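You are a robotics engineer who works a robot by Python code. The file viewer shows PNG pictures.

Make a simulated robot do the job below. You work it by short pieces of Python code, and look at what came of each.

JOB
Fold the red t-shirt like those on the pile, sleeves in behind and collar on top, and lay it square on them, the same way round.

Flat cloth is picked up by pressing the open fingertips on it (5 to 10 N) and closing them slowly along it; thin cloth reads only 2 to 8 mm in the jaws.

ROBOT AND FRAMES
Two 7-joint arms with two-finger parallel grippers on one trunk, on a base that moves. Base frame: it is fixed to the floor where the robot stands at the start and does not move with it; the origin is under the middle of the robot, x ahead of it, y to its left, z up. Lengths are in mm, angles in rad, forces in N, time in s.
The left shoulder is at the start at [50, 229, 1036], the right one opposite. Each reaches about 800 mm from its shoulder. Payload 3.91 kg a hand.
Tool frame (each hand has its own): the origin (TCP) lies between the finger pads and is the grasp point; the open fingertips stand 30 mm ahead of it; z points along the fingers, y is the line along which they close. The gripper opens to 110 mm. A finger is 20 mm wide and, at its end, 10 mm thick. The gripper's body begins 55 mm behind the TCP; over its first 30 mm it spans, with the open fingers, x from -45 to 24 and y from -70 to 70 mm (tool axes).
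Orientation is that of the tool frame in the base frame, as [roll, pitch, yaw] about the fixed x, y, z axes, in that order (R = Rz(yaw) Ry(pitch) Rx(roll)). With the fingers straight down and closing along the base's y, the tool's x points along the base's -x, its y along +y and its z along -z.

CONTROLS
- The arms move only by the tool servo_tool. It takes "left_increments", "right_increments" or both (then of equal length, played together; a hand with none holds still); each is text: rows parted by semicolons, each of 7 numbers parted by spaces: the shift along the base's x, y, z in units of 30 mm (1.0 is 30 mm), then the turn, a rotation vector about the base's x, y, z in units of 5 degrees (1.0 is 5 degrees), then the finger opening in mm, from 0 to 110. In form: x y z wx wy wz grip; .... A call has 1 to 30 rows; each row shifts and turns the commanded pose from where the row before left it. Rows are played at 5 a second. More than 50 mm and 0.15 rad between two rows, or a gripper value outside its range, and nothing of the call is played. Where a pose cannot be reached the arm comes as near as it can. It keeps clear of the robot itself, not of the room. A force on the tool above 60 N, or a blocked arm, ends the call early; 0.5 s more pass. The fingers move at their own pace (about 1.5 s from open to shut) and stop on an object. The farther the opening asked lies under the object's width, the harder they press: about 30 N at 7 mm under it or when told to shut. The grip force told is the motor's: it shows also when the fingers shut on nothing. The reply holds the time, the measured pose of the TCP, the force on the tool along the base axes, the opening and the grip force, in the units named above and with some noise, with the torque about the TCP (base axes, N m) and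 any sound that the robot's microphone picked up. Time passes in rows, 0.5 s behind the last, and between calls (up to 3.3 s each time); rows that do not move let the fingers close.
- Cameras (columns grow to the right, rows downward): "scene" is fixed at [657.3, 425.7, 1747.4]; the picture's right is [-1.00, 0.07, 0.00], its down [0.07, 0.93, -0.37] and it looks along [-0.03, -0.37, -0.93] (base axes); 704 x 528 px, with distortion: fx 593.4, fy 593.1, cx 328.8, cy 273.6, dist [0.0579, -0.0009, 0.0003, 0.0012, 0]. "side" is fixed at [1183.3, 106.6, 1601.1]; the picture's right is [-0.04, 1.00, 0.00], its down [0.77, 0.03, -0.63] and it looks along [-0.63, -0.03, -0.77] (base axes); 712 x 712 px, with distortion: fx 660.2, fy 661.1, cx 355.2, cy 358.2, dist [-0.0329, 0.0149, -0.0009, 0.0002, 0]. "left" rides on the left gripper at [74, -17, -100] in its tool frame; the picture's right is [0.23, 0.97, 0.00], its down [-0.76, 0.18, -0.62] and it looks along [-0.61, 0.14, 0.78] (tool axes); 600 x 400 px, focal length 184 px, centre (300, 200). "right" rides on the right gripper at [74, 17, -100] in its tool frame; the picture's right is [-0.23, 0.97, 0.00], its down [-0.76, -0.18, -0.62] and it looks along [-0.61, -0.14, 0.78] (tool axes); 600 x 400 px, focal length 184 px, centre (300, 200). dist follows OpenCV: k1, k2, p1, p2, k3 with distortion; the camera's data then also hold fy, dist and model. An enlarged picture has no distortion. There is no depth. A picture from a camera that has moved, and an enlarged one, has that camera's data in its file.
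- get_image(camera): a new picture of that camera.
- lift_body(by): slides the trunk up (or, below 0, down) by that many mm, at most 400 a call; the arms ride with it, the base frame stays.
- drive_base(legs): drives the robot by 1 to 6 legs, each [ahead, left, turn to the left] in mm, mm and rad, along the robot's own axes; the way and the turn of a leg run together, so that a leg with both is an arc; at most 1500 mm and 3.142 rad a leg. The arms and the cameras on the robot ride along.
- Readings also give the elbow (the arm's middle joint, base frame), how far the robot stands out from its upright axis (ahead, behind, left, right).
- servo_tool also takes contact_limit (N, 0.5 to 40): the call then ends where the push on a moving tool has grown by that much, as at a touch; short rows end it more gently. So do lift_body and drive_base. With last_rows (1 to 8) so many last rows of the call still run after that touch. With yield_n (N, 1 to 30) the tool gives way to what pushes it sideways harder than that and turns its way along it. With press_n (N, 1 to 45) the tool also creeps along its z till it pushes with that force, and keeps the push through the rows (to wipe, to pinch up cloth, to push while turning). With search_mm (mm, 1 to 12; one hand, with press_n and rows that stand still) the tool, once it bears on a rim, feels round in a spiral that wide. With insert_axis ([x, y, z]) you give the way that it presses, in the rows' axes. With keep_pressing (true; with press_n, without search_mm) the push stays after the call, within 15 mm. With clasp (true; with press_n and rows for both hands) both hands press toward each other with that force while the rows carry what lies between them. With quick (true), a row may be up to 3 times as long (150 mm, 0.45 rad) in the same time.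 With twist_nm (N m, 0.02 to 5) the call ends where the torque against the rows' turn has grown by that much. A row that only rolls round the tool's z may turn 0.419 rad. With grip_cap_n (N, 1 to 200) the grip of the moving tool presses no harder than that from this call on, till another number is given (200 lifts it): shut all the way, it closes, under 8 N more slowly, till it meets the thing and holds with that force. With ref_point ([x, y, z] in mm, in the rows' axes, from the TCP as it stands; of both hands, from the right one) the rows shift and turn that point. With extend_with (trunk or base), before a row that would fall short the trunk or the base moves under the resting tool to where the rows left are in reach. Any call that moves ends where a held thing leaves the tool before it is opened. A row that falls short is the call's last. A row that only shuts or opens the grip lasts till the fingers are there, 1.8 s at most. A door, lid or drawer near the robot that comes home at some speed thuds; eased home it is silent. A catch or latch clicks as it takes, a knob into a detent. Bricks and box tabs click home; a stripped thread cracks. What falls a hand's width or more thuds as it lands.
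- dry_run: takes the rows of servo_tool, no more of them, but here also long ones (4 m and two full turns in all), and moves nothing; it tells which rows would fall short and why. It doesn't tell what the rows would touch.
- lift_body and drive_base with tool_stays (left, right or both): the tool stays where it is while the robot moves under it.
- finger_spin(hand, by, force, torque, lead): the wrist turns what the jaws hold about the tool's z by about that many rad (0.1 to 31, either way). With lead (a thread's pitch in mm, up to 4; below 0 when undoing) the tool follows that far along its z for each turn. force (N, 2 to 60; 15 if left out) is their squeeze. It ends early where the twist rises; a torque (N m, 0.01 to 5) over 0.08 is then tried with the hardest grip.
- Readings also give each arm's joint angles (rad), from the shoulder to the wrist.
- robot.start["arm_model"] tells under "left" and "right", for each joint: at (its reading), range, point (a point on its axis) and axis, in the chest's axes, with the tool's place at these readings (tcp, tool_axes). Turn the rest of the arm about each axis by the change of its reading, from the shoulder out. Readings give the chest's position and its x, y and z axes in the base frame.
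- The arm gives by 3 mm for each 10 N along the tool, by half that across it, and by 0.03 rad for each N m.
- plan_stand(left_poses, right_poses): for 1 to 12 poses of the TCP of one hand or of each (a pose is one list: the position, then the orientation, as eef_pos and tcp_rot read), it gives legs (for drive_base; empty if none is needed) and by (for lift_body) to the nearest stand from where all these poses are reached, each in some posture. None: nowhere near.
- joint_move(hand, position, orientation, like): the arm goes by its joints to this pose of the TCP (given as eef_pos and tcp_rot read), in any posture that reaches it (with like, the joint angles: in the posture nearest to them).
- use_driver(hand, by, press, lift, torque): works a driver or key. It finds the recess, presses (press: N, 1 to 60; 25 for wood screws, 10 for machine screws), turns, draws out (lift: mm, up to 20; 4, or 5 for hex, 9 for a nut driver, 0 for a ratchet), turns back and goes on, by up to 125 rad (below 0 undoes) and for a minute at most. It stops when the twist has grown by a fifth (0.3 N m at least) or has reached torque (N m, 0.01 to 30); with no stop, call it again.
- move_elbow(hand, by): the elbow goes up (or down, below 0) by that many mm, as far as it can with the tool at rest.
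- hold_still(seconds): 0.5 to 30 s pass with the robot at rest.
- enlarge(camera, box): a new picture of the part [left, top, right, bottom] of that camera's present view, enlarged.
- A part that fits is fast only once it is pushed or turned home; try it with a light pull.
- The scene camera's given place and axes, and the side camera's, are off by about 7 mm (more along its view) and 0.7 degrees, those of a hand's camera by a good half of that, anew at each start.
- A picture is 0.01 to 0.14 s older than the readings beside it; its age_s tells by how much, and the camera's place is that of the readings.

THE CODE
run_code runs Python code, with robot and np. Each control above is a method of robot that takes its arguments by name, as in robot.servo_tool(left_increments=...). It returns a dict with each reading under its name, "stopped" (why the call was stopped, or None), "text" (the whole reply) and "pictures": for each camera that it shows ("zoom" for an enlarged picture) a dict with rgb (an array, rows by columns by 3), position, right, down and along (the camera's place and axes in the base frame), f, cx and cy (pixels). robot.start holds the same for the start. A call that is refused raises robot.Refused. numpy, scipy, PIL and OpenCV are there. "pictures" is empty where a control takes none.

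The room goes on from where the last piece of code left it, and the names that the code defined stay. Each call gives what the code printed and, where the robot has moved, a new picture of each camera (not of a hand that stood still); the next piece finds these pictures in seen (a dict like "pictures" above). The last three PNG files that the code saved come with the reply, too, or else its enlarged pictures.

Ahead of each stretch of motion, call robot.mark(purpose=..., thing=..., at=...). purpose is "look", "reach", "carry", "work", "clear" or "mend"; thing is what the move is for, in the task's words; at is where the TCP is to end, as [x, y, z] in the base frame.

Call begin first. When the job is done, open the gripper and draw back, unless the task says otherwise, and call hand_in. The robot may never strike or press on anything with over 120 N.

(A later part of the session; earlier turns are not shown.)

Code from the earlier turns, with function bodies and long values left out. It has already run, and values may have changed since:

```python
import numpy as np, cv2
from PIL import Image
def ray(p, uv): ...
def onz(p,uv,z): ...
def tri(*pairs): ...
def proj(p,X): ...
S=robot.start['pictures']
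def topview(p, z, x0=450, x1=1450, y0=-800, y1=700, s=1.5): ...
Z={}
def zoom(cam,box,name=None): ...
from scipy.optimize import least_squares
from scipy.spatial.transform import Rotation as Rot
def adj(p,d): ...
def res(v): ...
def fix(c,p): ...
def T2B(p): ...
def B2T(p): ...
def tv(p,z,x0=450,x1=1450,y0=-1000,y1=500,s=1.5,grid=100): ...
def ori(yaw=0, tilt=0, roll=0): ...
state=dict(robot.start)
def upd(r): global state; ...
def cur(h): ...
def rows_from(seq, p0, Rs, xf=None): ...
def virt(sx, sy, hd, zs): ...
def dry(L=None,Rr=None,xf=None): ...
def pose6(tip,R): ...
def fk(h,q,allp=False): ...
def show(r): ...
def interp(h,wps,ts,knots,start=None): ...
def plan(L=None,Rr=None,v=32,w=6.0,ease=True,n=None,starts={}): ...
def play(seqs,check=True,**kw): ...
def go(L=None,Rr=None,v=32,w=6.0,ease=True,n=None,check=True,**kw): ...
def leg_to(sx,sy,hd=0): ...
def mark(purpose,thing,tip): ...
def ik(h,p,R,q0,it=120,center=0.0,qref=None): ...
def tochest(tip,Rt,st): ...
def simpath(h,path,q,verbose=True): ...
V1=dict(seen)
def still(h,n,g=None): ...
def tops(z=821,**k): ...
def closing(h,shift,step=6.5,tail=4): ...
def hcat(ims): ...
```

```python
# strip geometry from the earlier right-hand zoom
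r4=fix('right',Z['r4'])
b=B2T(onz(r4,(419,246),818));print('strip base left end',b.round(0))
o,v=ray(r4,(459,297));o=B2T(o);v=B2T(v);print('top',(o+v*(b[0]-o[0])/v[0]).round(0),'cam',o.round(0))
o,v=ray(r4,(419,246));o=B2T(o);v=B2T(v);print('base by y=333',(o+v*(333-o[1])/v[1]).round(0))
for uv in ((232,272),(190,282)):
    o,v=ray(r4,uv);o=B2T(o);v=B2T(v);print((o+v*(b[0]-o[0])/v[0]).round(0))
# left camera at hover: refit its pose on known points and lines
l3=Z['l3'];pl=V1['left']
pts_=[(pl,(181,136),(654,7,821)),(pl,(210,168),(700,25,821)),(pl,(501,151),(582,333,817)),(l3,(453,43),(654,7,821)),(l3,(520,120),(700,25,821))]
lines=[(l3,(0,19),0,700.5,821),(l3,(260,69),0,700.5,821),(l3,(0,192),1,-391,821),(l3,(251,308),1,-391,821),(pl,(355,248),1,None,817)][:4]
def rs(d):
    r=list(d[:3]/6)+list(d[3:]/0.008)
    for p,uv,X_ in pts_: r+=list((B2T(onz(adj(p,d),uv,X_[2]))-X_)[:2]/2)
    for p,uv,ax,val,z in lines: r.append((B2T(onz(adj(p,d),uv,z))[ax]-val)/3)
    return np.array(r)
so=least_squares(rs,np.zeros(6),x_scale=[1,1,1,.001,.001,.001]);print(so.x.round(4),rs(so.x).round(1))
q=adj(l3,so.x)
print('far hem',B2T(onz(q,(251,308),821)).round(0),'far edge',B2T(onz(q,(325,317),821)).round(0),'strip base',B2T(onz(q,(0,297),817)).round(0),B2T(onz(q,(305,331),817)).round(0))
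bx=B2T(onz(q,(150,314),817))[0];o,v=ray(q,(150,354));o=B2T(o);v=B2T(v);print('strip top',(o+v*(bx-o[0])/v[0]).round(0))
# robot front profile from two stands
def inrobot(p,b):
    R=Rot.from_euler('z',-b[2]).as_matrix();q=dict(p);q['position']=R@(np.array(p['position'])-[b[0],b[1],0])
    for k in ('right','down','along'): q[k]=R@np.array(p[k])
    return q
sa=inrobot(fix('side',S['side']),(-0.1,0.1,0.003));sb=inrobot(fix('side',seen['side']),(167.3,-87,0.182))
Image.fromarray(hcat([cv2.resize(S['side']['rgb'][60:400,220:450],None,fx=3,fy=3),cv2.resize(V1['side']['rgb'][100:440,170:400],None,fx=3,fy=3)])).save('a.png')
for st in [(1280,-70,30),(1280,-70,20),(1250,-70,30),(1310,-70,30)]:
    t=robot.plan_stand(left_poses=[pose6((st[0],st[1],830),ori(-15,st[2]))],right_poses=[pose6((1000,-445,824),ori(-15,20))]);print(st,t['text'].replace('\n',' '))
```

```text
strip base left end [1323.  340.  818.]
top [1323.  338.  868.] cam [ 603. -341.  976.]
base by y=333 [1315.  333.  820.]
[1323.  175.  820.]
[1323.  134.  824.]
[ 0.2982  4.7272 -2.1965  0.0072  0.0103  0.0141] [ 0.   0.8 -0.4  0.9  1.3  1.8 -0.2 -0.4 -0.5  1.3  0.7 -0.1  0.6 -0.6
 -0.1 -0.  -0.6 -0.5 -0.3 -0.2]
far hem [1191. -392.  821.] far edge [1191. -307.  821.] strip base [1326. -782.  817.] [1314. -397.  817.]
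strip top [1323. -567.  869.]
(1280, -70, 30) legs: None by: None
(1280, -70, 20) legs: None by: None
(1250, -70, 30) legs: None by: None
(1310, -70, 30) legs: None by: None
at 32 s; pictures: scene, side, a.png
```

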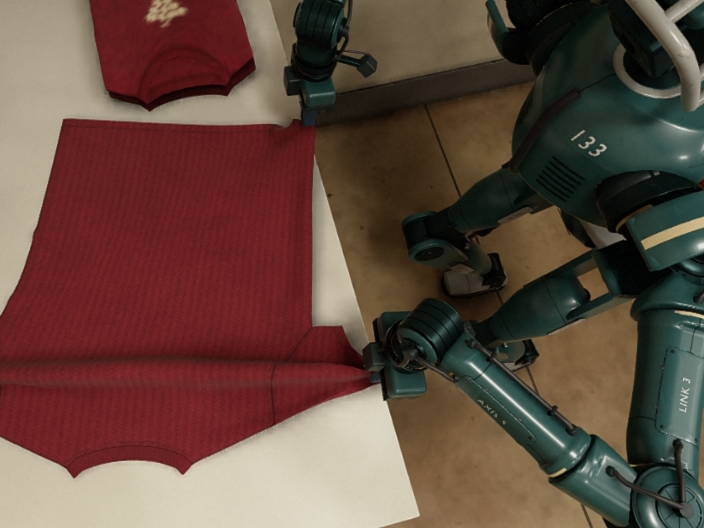

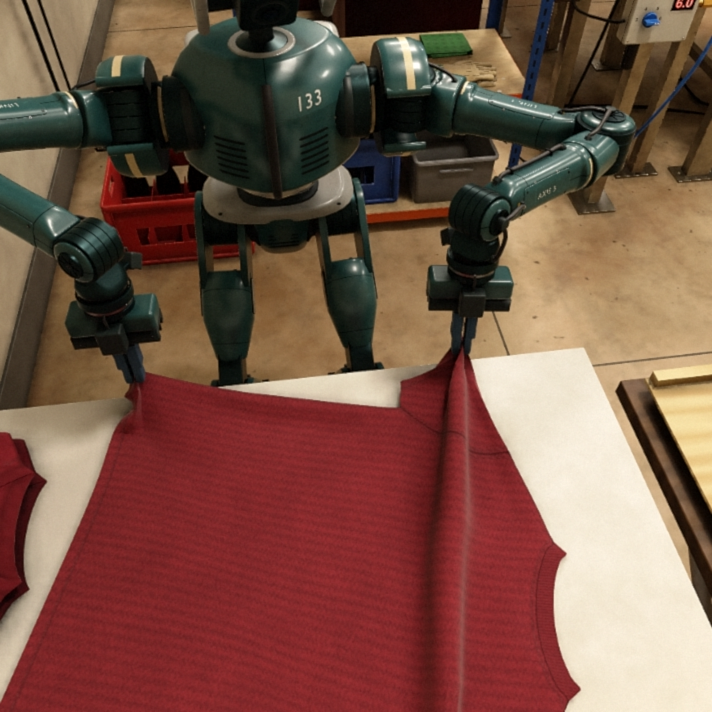

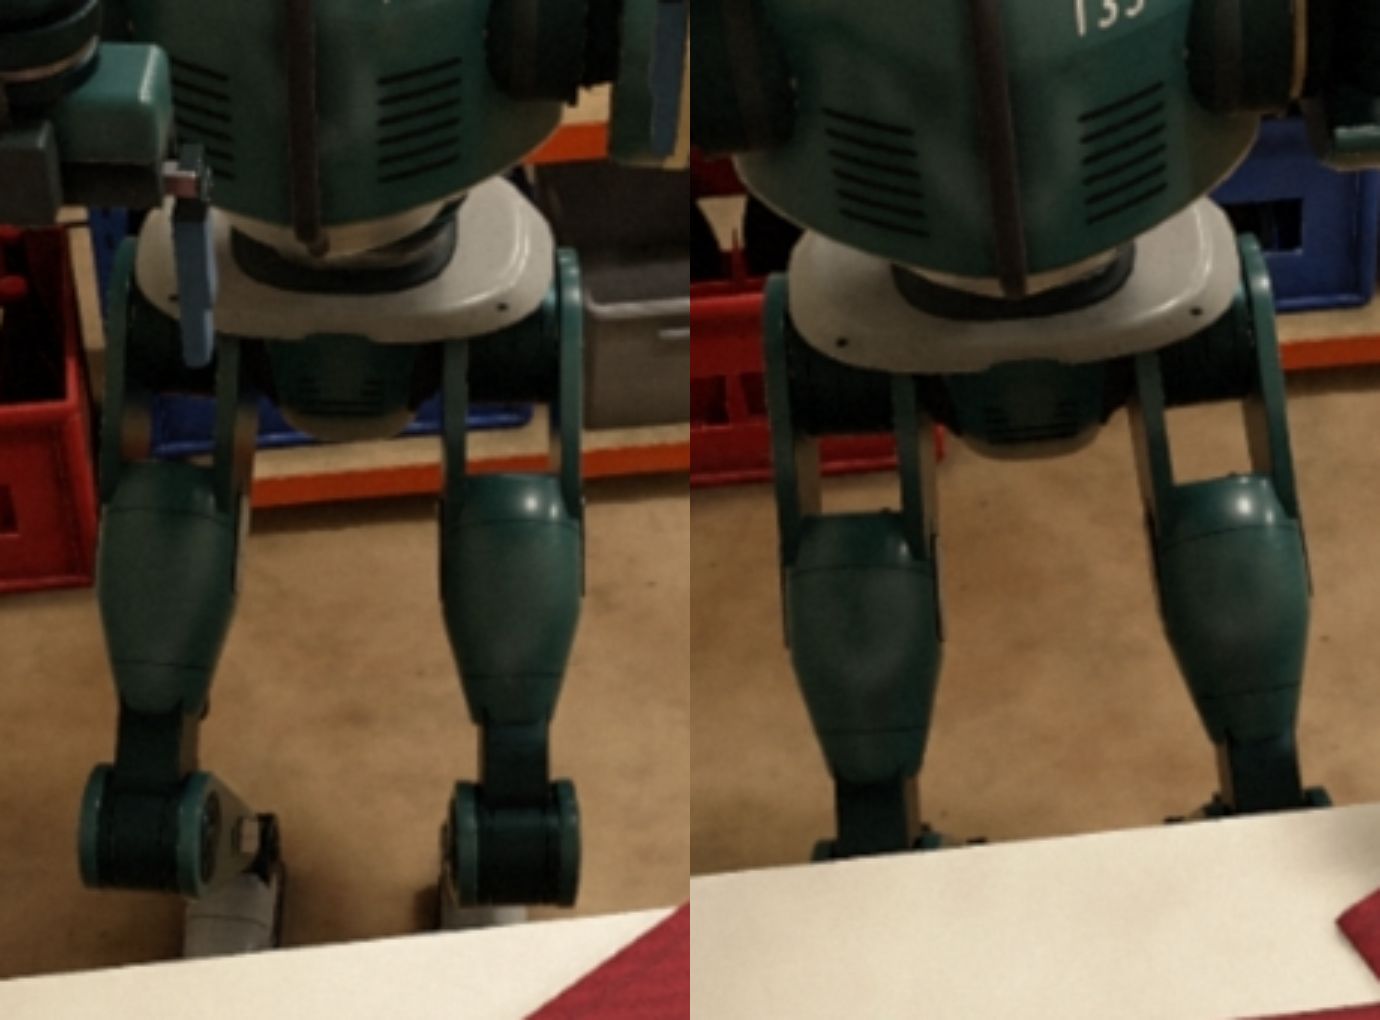

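```python
sb=inrobot(fix('side',V1['side']),(166.0,-88.4,0.179))
def f1(x,y):return (220+x/3,60+y/3)
def f2(x,y):return (170+(x-690)/3,100+y/3)
for n,a,b in (('ridge',(317,250),(1014,294)),('plate',(325,335),(1033,360)),('screwL',(503,308),(1196,311)),('screwR',(174,297),(841,342)),('ring',(340,293),(1025,319)),('thighL',(515,475),(1222,478)),('vent',(380,181),(1090,222))):
    x,e=tri((sa,f1(*a)),(sb,f2(*b)));print(n,x.round(0),e)
for xx in (1150,1180,1210,1230,1250,1270,1290):
  for tl in (30,):
    t=robot.plan_stand(left_poses=[pose6((xx,-70,830),ori(-15,tl))]);print(xx,tl,t['text'].replace('\n',' '))
Image.fromarray(cv2.resize(V1['scene']['rgb'][50:400,400:704],None,fx=3,fy=3,interpolation=cv2.INTER_CUBIC)*2).save('a.png')
```

```text
ridge [120.   4. 909.] [0.6, 0.6]
plate [ 81.   7. 825.] [4.7, 4.7]
screwL [-35. 122. 766.] [0.0, 0.0]
screwR [ -17. -112.  779.] [0.8, 0.8]
ring [ -0.   8. 798.] [0.2, 0.2]
thighL [-20. 137. 627.] [0.1, 0.1]
vent [173.  46. 990.] [0.2, 0.2]
1150 30 legs: [[225.0, -75.0, 0.0], [0.0, 0.0, -0.524]] by: 0.0
1180 30 legs: [[225.0, 0.0, 0.0], [0.0, 0.0, -1.047]] by: -100.0
1210 30 legs: [[225.0, 0.0, 0.0], [0.0, 0.0, -1.047]] by: -100.0
1230 30 legs: [[225.0, 0.0, 0.0], [0.0, 0.0, -1.047]] by: -100.0
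1250 30 legs: [[225.0, 0.0, 0.0], [0.0, 0.0, -1.047]] by: -100.0
1270 30 legs: [[225.0, 0.0, 0.0], [0.0, 0.0, -1.047]] by: -100.0
1290 30 legs: None by: None
at 32 s; pictures: scene, side, a.png
```

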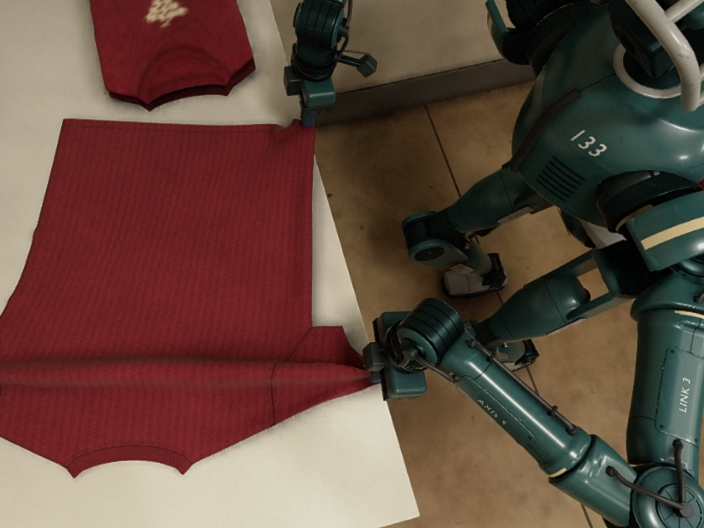

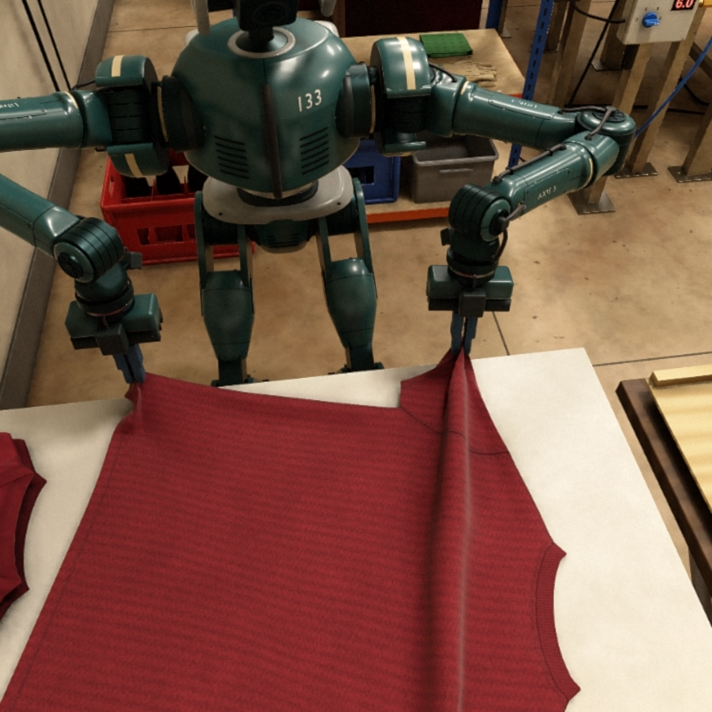

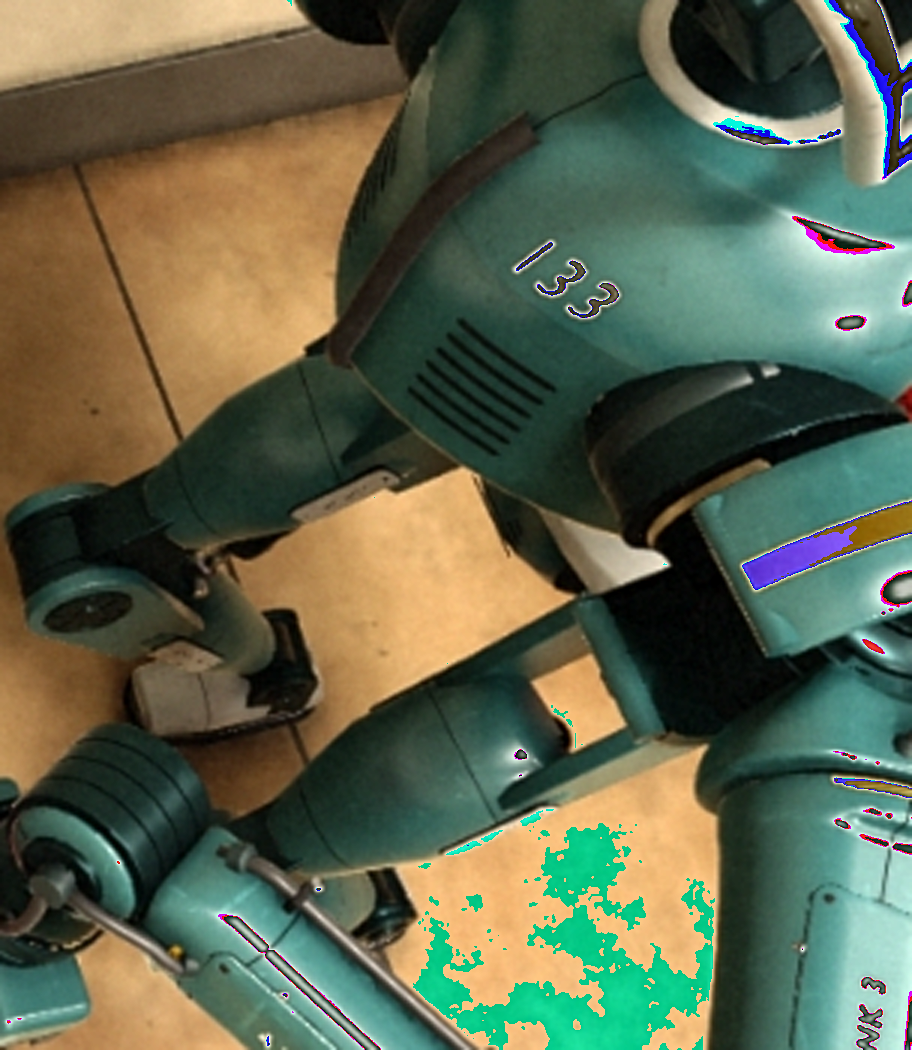

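```python
A=(147,-117,0,1036);B=(415,-215,-28,1036)
def lerp(a,b,s): return tuple(np.array(a)*(1-s)+np.array(b)*s)
aL=((775,72,1005),ori(-15,10));aR=((650,-362,898),ori(-15,5))
PL=[('now',(591,117,862),ori(-10,13),A),('up',(680,102,940),ori(-15,12),A),('apex',*aL,A),('d1',*aL,lerp(A,B,.5)),('d2',*aL,B),('over',(920,20,985),ori(-19,-8),B),('end',(1008,-10,845),ori(-19,-25),B),('far',(1275,-55,830),ori(-15,30),B),('lift',(1255,-50,960),ori(-15,40),B),('end2',(885,55,850),ori(-15,15),B)]
PR=[('now',(585,-339,860),ori(0,6),A),('up',(605,-347,875),ori(-10,6),A),('apex',*aR,A),('d1',*aR,lerp(A,B,.5)),('d2',*aR,B),('over',(725,-388,890),ori(-19,-10),B),('end',(768,-402,835),ori(-19,-30),B),('far',(1000,-440,824),ori(-15,20),B),('lift',(990,-440,860),ori(-15,20),B),('end2',(810,-380,840),ori(-15,35),B)]
for h,PP in (('left',PL),('right',PR)):
    print(h);simpath(h,PP,np.array(state[h+'_joint angles']))
sc=fix('scene',seen['scene'])
for uv in ((165,496),(51,495),(300,324)): print(B2T(onz(sc,uv,821)).round(0))
print(leg_to(*B[:3]))
```

```text
left
  now      [ 1.66  1.04 -1.54  2.06  1.49 -1.5   0.85] err 0 0.00 elb [ 369.  370. 1052.]
  up       [ 1.9   0.78 -1.66  1.6   1.7  -1.53  0.55] err 0 0.00 elb [ 419.  317. 1110.]
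  apex     [ 1.98  0.36 -1.76  0.84  1.84 -1.62  0.22] err 0 0.00 elb [ 472.  202. 1150.]
  d1       [ 2.29  1.2  -1.83  1.84  1.83 -1.76  0.62] err 0 0.00 elb [ 551.  293. 1118.]
  d2       [ 1.28  2.25 -0.62  2.33  2.15 -1.78  0.49] err 0 0.00 elb [ 530.  264. 1105.]
  over     [ 0.01  2.12  0.08  1.76  2.18 -1.68  0.36] err 0 0.00 elb [ 707.  188. 1200.]
  end      [-0.96  2.31  0.44  1.18  2.29 -1.62  0.13] err 0 0.00 elb [ 836.   74. 1144.]
  far      [-1.15  2.48  0.47  0.58  2.57 -0.79 -0.15] err 98 0.15 elb [ 861.   15. 1121.]
  lift     [-0.93  2.3   0.58  0.96  2.09 -0.76  0.14] err 0 0.00 elb [ 832.   76. 1152.]
  end2     [ 0.78  2.14 -0.95  2.3   1.67 -1.02  0.54] err 0 0.00 elb [ 606.  249. 1152.]
right
  now      [ 2.    0.91 -1.95  1.98 -1.44  1.39 -2.12] err 0 0.00 elb [ 386. -580. 1113.]
  up       [ 1.94  0.9  -1.85  1.89 -1.45  1.47 -2.  ] err 0 0.00 elb [ 393. -576. 1106.]
  apex     [ 1.95  0.82 -1.84  1.66 -1.39  1.52 -2.08] err 0 0.00 elb [ 409. -559. 1115.]
  d1       [ 2.01  0.59 -1.8   1.98 -1.32  1.44 -1.79] err 0 0.00 elb [ 474. -612. 1145.]
  d2       [ 2.08  0.34 -1.68  2.24 -1.24  1.34 -1.53] err 0 0.00 elb [ 544. -638. 1180.]
  over     [ 1.96  0.27 -1.78  1.77 -1.05  1.46 -1.89] err 0 0.00 elb [ 571. -630. 1148.]
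  end      [ 1.76  0.08 -1.9   1.24 -0.87  1.67 -2.23] err 0 0.00 elb [ 620. -589. 1087.]
  far      [ 1.65 -0.13 -1.78  0.81 -1.59  1.21 -2.39] err 0 0.00 elb [ 648. -530. 1057.]
  lift     [ 1.69 -0.08 -1.69  0.9  -1.64  1.3  -2.36] err 0 0.00 elb [ 643. -543. 1070.]
  end2     [ 1.81  0.21 -1.83  2.06 -2.08  1.34 -1.4 ] err 0 0.00 elb [ 595. -621. 1104.]
[930. 215. 821.]
[1085.  172.  821.]
[683.  13. 821.]
[286.43391740410993, -29.8837935081832, -0.4846921905584123]
at 32 s; pictures: none, as the robot has not moved
```

```python
A=(147,-117,0,1036);B=(395,-150,-12,1036)
aL=((790,68,1005),ori(-15,14));aR=((675,-370,903),ori(-15,0))
PL=[('now',(591,117,862),ori(-10,13),A),('up',(680,102,940),ori(-15,12),A),('apex',*aL,A),('d1',*aL,lerp(A,B,.5)),('d2',*aL,B),('over',(920,20,985),ori(-19,-8),B),('end',(1008,-10,845),ori(-19,-15),B)]
PR=[('now',(585,-339,860),ori(0,6),A),('up',(615,-349,880),ori(-10,6),A),('apex',*aR,A),('d1',*aR,lerp(A,B,.5)),('d2',*aR,B),('over',(735,-390,888),ori(-19,-15),B),('end',(768,-402,835),ori(-19,-30),B)]
for h,PP in (('left',PL),('right',PR)):
    print(h);simpath(h,PP,np.array(state[h+'_joint angles']))
mark('work','fold the near side and sleeve of the red t-shirt in',(1008,-10,845))
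r=go([((640,116,880),ori(-13,13),0),((700,98,960),ori(-15,13),0),(*aL,0)],
     [((592,-341,865),ori(-4,5),0),((628,-353,890),ori(-11,2),0),(*aR,0)],v=18)
Image.fromarray(tops()).save('a.png')
```

```text
left
  now      [ 1.66  1.04 -1.54  2.06  1.49 -1.5   0.85] err 0 0.00 elb [ 369.  370. 1052.]
  up       [ 1.9   0.78 -1.66  1.6   1.7  -1.53  0.55] err 0 0.00 elb [ 419.  317. 1110.]
  apex     [ 1.95  0.36 -1.72  0.85  1.79 -1.56  0.23] err 0 0.00 elb [ 473.  203. 1145.]
  d1       [ 2.16  0.9  -1.78  1.69  1.82 -1.58  0.63] err 0 0.00 elb [ 543.  300. 1149.]
  d2       [ 2.33  1.3  -1.69  2.22  1.92 -1.78  0.89] err 0 0.00 elb [ 626.  336. 1104.]
  over     [ 2.19  0.74 -2.01  1.41  2.08 -1.78  0.48] err 0 0.00 elb [ 729.  212. 1170.]
  end      [ 1.75  0.41 -1.96  0.79  1.97 -1.72  0.21] err 0 0.00 elb [ 795.  109. 1082.]
right
  now      [ 2.    0.91 -1.95  1.98 -1.44  1.39 -2.12] err 0 0.00 elb [ 386. -580. 1113.]
  up       [ 1.94  0.88 -1.85  1.85 -1.43  1.48 -2.03] err 0 0.00 elb [ 397. -573. 1108.]
  apex     [ 1.94  0.73 -1.86  1.43 -1.3   1.57 -2.22] err 0 0.00 elb [ 426. -539. 1118.]
  d1       [ 2.02  0.81 -1.85  1.9  -1.26  1.53 -1.95] err 0 0.00 elb [ 480. -599. 1130.]
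  d2       [ 2.09  0.84 -1.8   2.28 -1.2   1.48 -1.71] err 0 0.00 elb [ 541. -638. 1142.]
  over     [ 1.98  0.73 -1.88  1.85 -1.05  1.57 -1.97] err 0 0.00 elb [ 577. -620. 1127.]
  end      [ 1.8   0.58 -1.95  1.47 -0.93  1.66 -2.22] err 0 0.00 elb [ 622. -591. 1090.]
t 36.0 stopped: None
  left tip [ 789.4   68.3 1005. ] z [ 0.23 -0.06 -0.97] y [0.26 0.97 0.  ] F [-0.5 -0.1 -0.3] gap 4.4 gf 6.5 q [ 1.82  0.37 -1.39  0.88  1.51 -1.7   0.26] elb [ 486.  207. 1113.]
  right tip [ 674.6 -370.2  903.1] z [ 0.  0. -1.] y [0.26 0.97 0.  ] F [0.1 0.3 0. ] gap 3.6 gf 29.8 q [ 2.09  0.69 -2.1   1.45 -1.16  1.45 -2.26] elb [ 421. -530. 1151.]
  base [ 147.1 -117.1] -0.23 chest z 1036.8 out [670.0, 300.0, 390.0, 490.0]
at 36 s; pictures: scene, right, left, side, a.png
```

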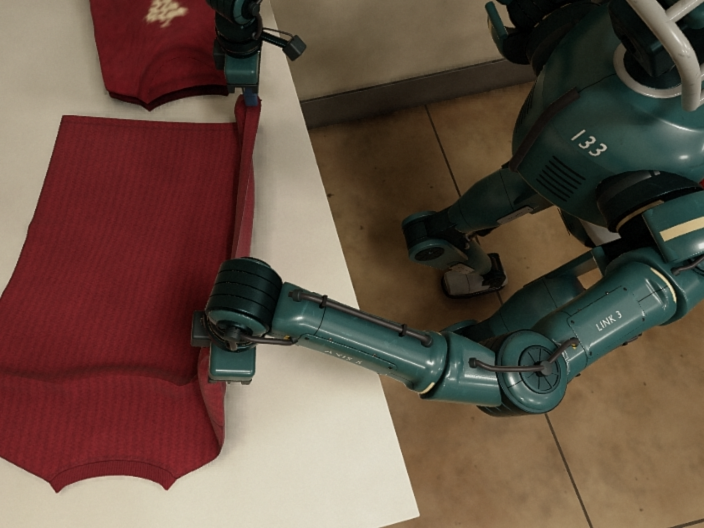

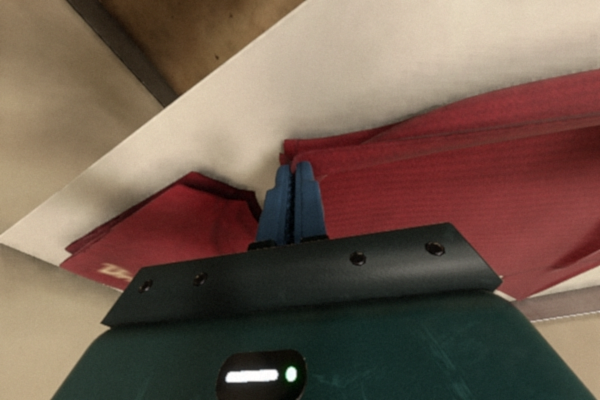

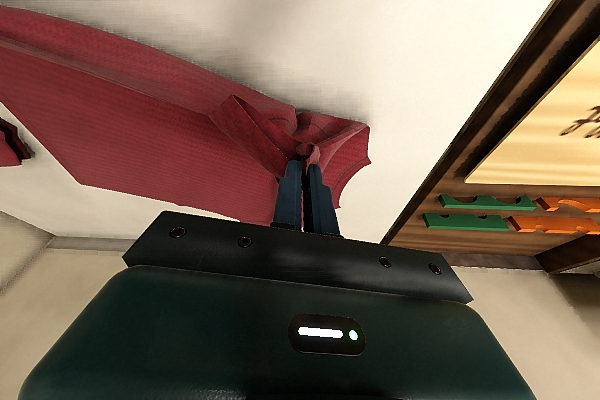

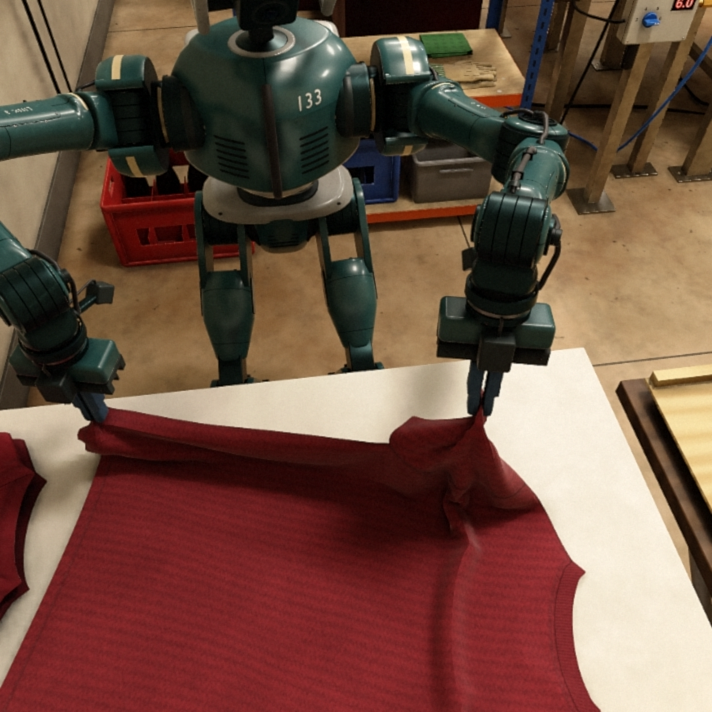

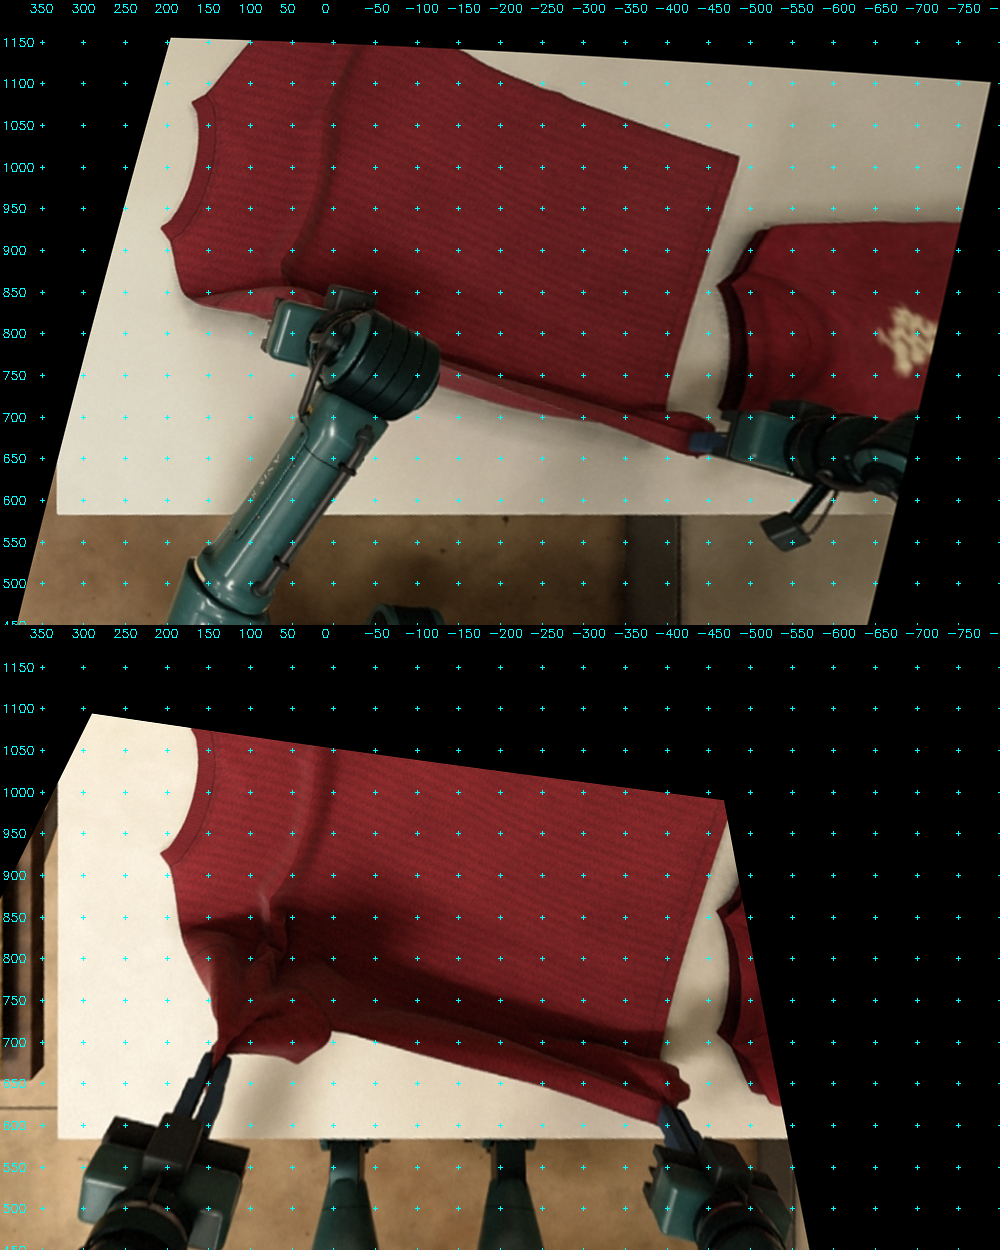

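```python
r=show(robot.drive_base(legs=[leg_to(*B[:3])],tool_stays='both'))
if not r['stopped']:
    r=go([((880,36,1003),ori(-18,0),0),((955,10,945),ori(-19,-10),0),((990,-2,885),ori(-19,-15),0)],
     [((712,-381,901),ori(-18,-12),0),((742,-390,880),ori(-19,-24),0),((757,-395,857),ori(-19,-30),0)],v=18)
Image.fromarray(tops()).save('a.png')
```

```text
t 42.2 stopped: None
  left tip [ 787.1   65.6 1004.6] z [ 0.23 -0.06 -0.97] y [0.27 0.96 0.  ] F [-0.2 -0.2 -0.3] gap 4.4 gf 6.7 q [ 1.9   1.28 -1.2   2.22  1.88 -1.9   0.95] elb [ 650.  329. 1076.]
  right tip [ 669.  -371.6  903.2] z [ 0. -0. -1.] y [ 0.27  0.96 -0.  ] F [-0.2  0.   0.2] gap 3.6 gf 30.2 q [ 2.31  0.81 -2.03  2.29 -1.12  1.34 -1.77] elb [ 520. -626. 1182.]
  base [ 396.7 -146.6] -12.03 chest z 1035.4 out [370.0, 300.0, 590.0, 510.0]
t 46.4 stopped: None
  left tip [989.9  -2.8 884.8] z [-0.24  0.09 -0.97] y [0.32 0.95 0.  ] F [-0.2 -0.3 -0.2] gap 4.4 gf 6.3 q [ 1.75  0.51 -1.73  0.93  1.82 -1.86  0.31] elb [ 789.  138. 1083.]
  right tip [ 756.6 -394.9  856.4] z [-0.47  0.16 -0.87] y [0.32 0.95 0.  ] F [-0.1 -0.2  0.2] gap 3.2 gf 29.9 q [ 1.93  0.56 -2.07  1.52 -0.82  1.61 -2.24] elb [ 614. -584. 1122.]
  base [ 396.7 -146.6] -12.03 chest z 1035.5 out [660.0, 300.0, 430.0, 460.0]
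at 47 s; pictures: scene, right, left, side, a.png
```

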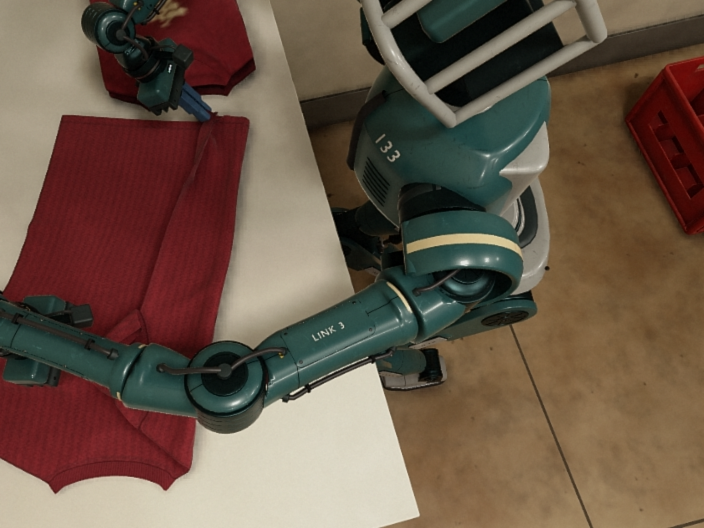

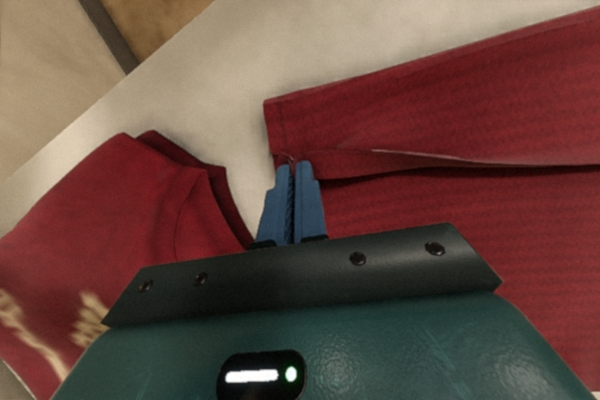

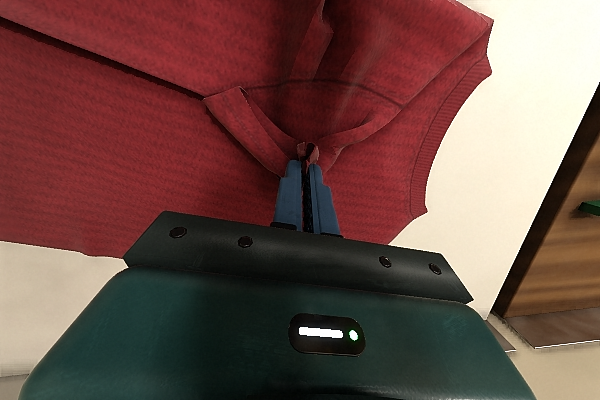

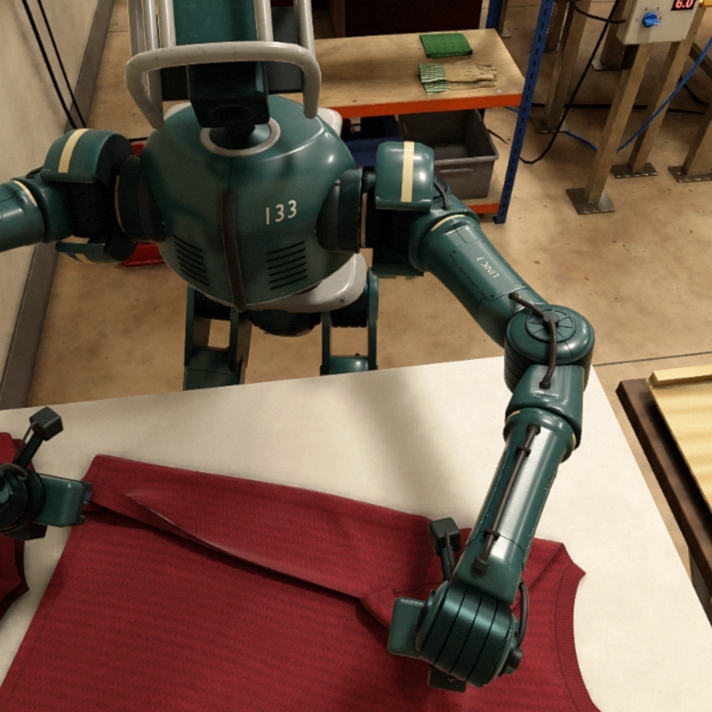

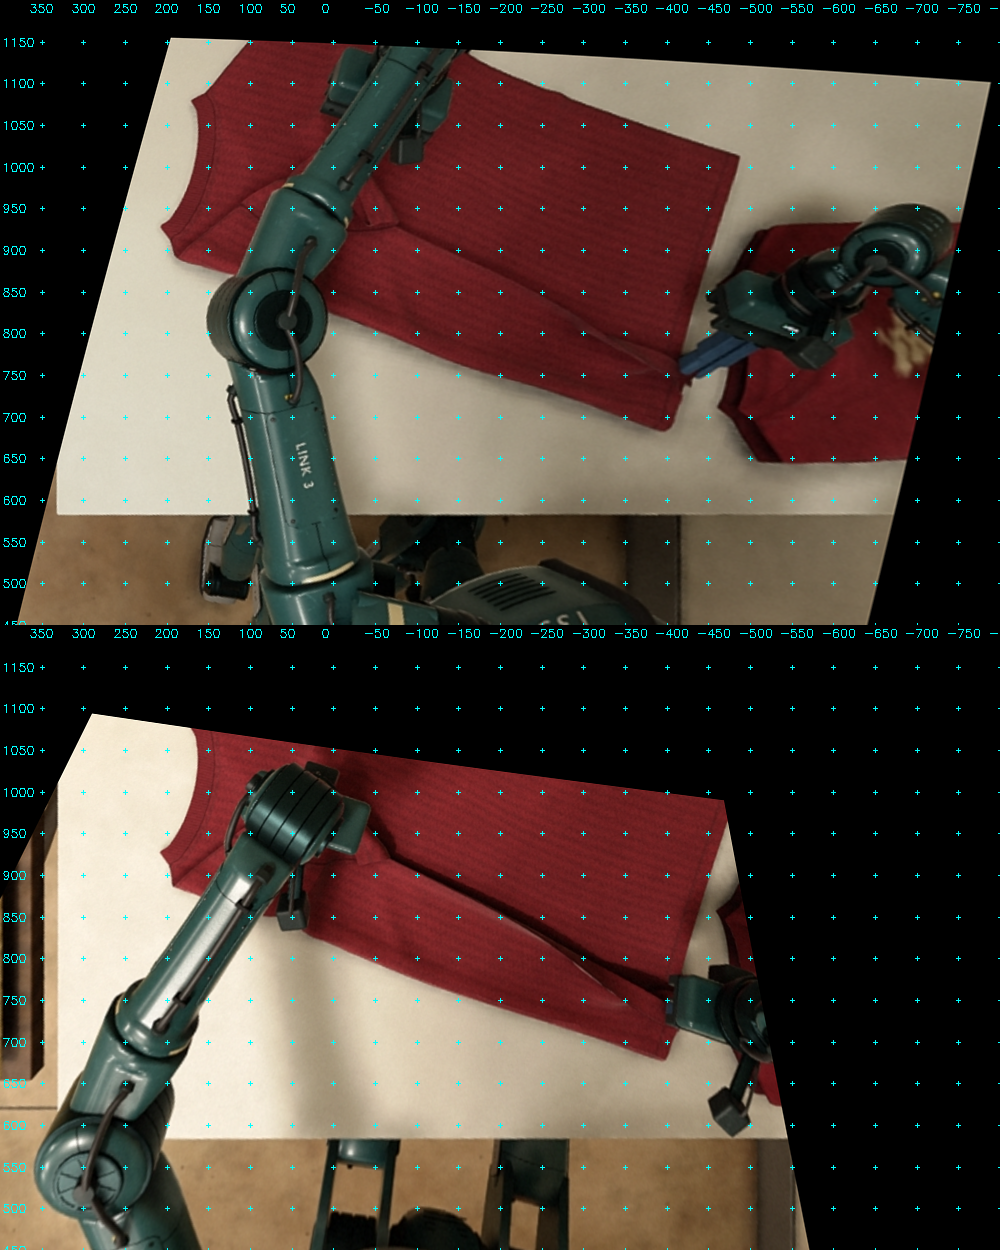

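```python
def patch(p,c,ang,Lx=200,Ly=200,z=821,s=1.0):
    r,cc=np.mgrid[0:int(Lx/s),0:int(Ly/s)];a=np.radians(ang)
    n=np.array([np.cos(a),np.sin(a)]);u=np.array([-np.sin(a),np.cos(a)])
    XY=np.array(c)+(Lx/2-r*s)[...,None]*n+(Ly/2-cc*s)[...,None]*u
    X=T2B(np.concatenate([XY,np.full(r.shape+(1,),z)],-1).reshape(-1,3))
    uv=proj(p,X).reshape(r.shape+(2,)).astype(np.float32)
    return cv2.remap(p['rgb'],uv[...,0],uv[...,1],cv2.INTER_CUBIC)
def peaks(im):
    g=im[...,0].astype(float);g-=cv2.GaussianBlur(g,(0,0),12);g*=np.outer(np.hanning(g.shape[0]),np.hanning(g.shape[1]))
    F=np.abs(np.fft.fftshift(np.fft.fft2(g,(2048,2048))));f=np.fft.fftshift(np.fft.fftfreq(2048));out=[]
    fx,fy=np.meshgrid(f,f,indexing='ij');F[(np.hypot(fx,fy)<1/30)|(fx<0)]=0
    for k in range(3):
        i=np.unravel_index(F.argmax(),F.shape);out.append((round(1/np.hypot(fx[i],fy[i]),2),round(np.degrees(np.arctan2(fy[i],fx[i])),1),int(F[i])));F[np.hypot(fx-fx[i],fy-fy[i])<0.015]=0
    return out
for c in ('scene','side'):
    p0=fix(c,S[c]);p1=fix(c,seen[c])
    print(c,'start',peaks(patch(p0,(850,-200),0)),peaks(patch(p0,(900,100),0)))
    print(c,'now',peaks(patch(p1,(930,-300),-19,150,200)))
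pl=fix('left',seen['left']);pr=fix('right',seen['right'])
Image.fromarray(np.vstack([tv(pl,831,x0=750,x1=1350,y0=-400,y1=300,s=1,grid=50),tv(pr,824,x0=600,x1=1000,y0=-900,y1=-200,s=1,grid=50)])).save('a.png')
Image.fromarray(np.hstack([patch(fix('side',S['side']),(850,-200),0,400,400),patch(fix('side',seen['side']),(870,-250),-19,400,400)])).resize((1600,800)).save('b.png')
```

```text
scene start [(np.float64(13.04), np.float64(0.0), 19281), (np.float64(5.65), np.float64(64.4), 3658), (np.float64(5.65), np.float64(-64.1), 2861)] [(np.float64(12.96), np.float64(0.0), 22415), (np.float64(5.65), np.float64(64.1), 4576), (np.float64(5.65), np.float64(-64.1), 3828)]
scene now [(np.float64(12.56), np.float64(-1.1), 11982), (np.float64(5.56), np.float64(65.5), 1760), (np.float64(15.51), np.float64(-0.4), 1516)]
side start [(np.float64(13.04), np.float64(0.0), 24276), (np.float64(5.64), np.float64(64.2), 5738), (np.float64(5.64), np.float64(-64.2), 5145)] [(np.float64(12.96), np.float64(0.0), 26372), (np.float64(5.64), np.float64(64.2), 5626), (np.float64(5.65), np.float64(-64.1), 4572)]
side now [(np.float64(12.56), np.float64(-1.1), 16767), (np.float64(5.56), np.float64(65.5), 2726), (np.float64(15.52), np.float64(0.0), 2041)]
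at 47 s; pictures: a.png, b.png
```

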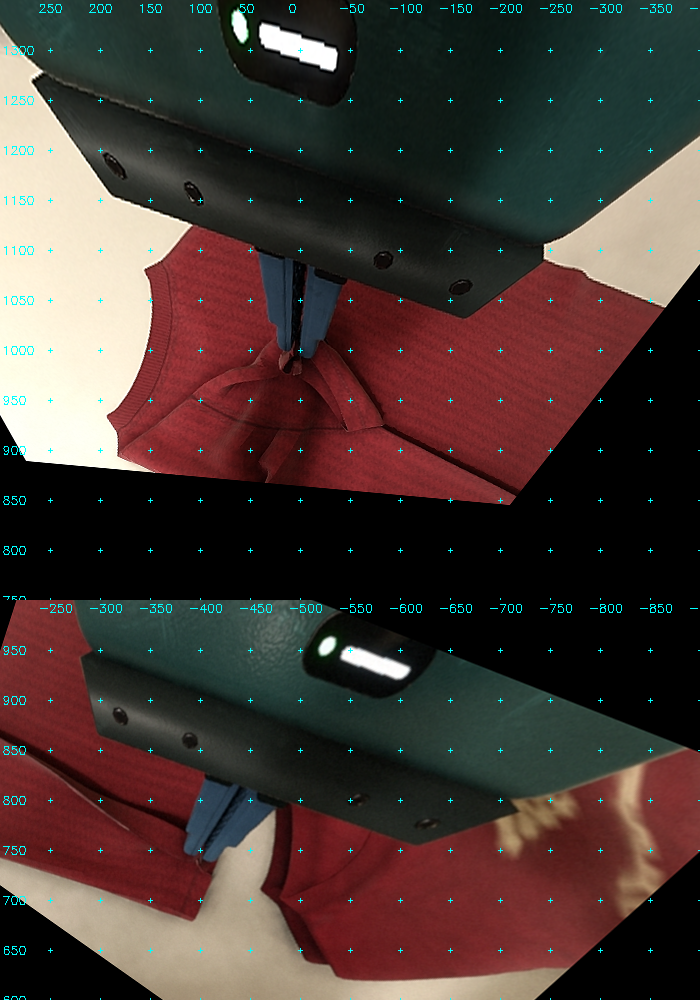

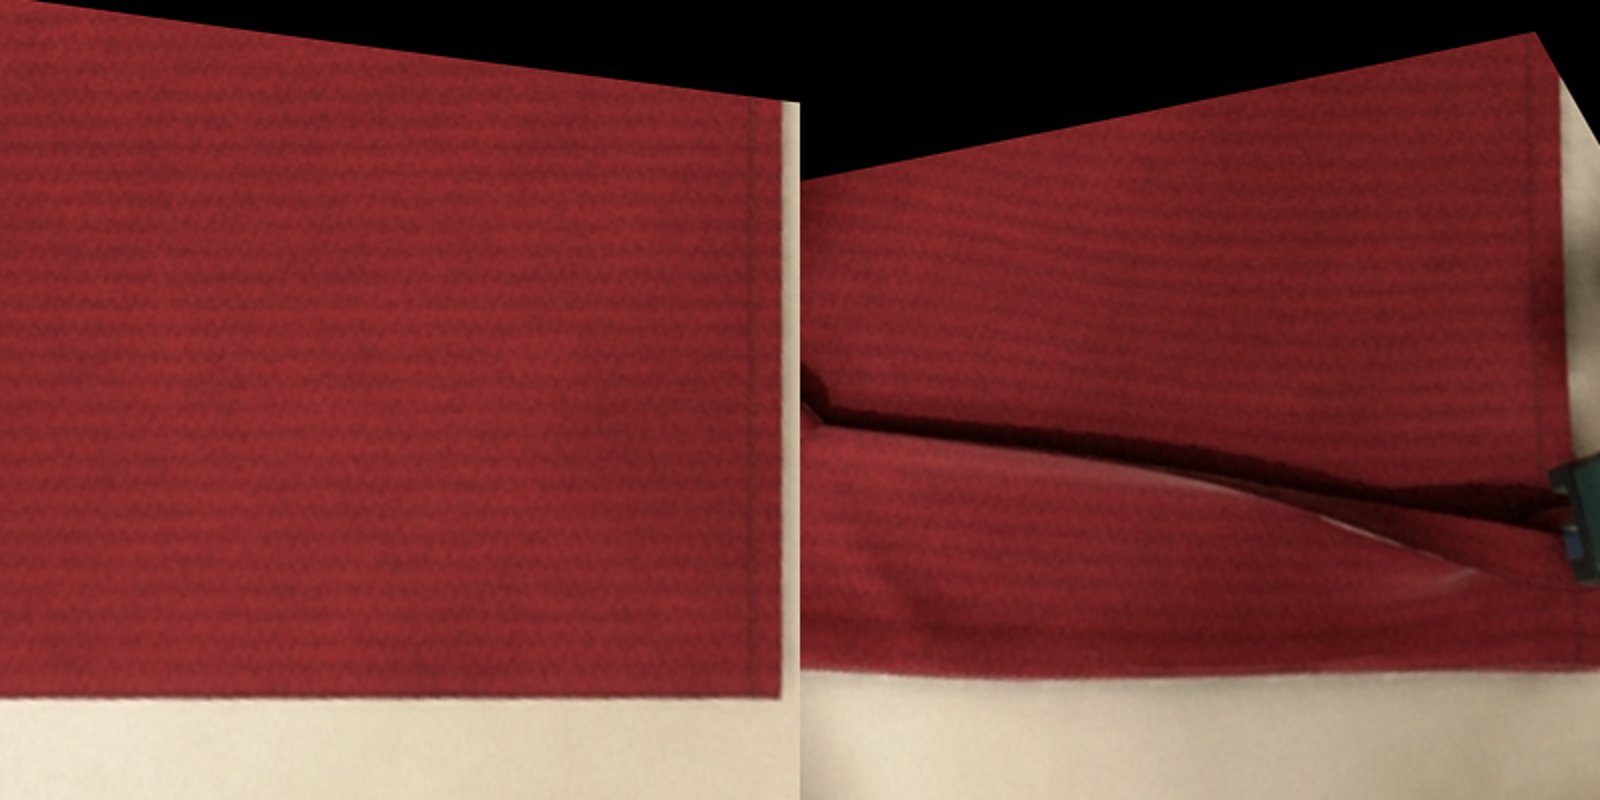

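```python
ANG=-19.;nv=np.array([np.cos(np.radians(ANG)),np.sin(np.radians(ANG))]);uv_=np.array([-nv[1],nv[0]])
ZL,ZR=831.,824.
def NU(n,u,z): return (*(n*nv+u*uv_),z)
mark('mend','set the near fold of the red t-shirt 27 mm further out',NU(902,320,845))
r=go([(NU(865,320,ZL+148),ori(-19,-8),0),(NU(780,320,ZL+172),ori(-19,0),0),(NU(720,320,ZL+138),ori(-19,3),0),(NU(695,320,ZL+112),ori(-19,3),0)],
     [(NU(815,-127,ZR+68),ori(-19,-24),0),(NU(775,-127,ZR+82),ori(-19,-16),0),(NU(738,-127,ZR+62),ori(-19,-10),0),(NU(718,-127,ZR+45),ori(-19,-8),0)],v=20)
def nuview(z=821,n0=600,n1=1250,u0=-300,u1=600,s=1.0,cams=('scene','side')):
    out=[]
    for c in cams:
        p=fix(c,robot.get_image(camera=c)['pictures'][c])
        im=np.ascontiguousarray(patch(p,(n0+n1)/2*nv+(u0+u1)/2*uv_,ANG,n1-n0,u1-u0,z+(7 if c=='left' else 0),s))
        for n in range(n0,n1,50):
            rr=int((n1-n)/s);cv2.putText(im,str(n),(2,rr+4),0,0.4,(0,255,255),1)
            for u in range(u0,u1,50): cv2.drawMarker(im,(int((u1-u)/s),rr),(0,255,255),cv2.MARKER_CROSS,5,1)
        for u in range(u0,u1,50): cv2.putText(im,str(u),(int((u1-u)/s)-12,12),0,0.4,(0,255,255),1)
        out.append(im)
    return np.vstack(out)
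Image.fromarray(nuview()).save('a.png')
```

```text
t 51.2 stopped: None
  left tip [761.3  77.4 942.9] z [ 0.05 -0.02 -1.  ] y [ 0.33  0.95 -0.  ] F [ 0.   0.  -0.1] gap 4.4 gf 5.8 q [ 2.11  1.36 -1.64  2.29  1.92 -1.79  0.85] elb [ 626.  342. 1078.]
  right tip [ 637.5 -353.3  868.9] z [-0.14  0.05 -0.99] y [0.33 0.94 0.  ] F [ 0.1 -0.3  0.2] gap 3.6 gf 29.6 q [ 2.23  0.77 -2.07  2.33 -1.08  1.27 -1.69] elb [ 538. -622. 1172.]
  base [ 396.7 -146.6] -12.03 chest z 1035.9 out [360.0, 300.0, 590.0, 500.0]
at 51 s; pictures: scene, right, left, side, a.png
```

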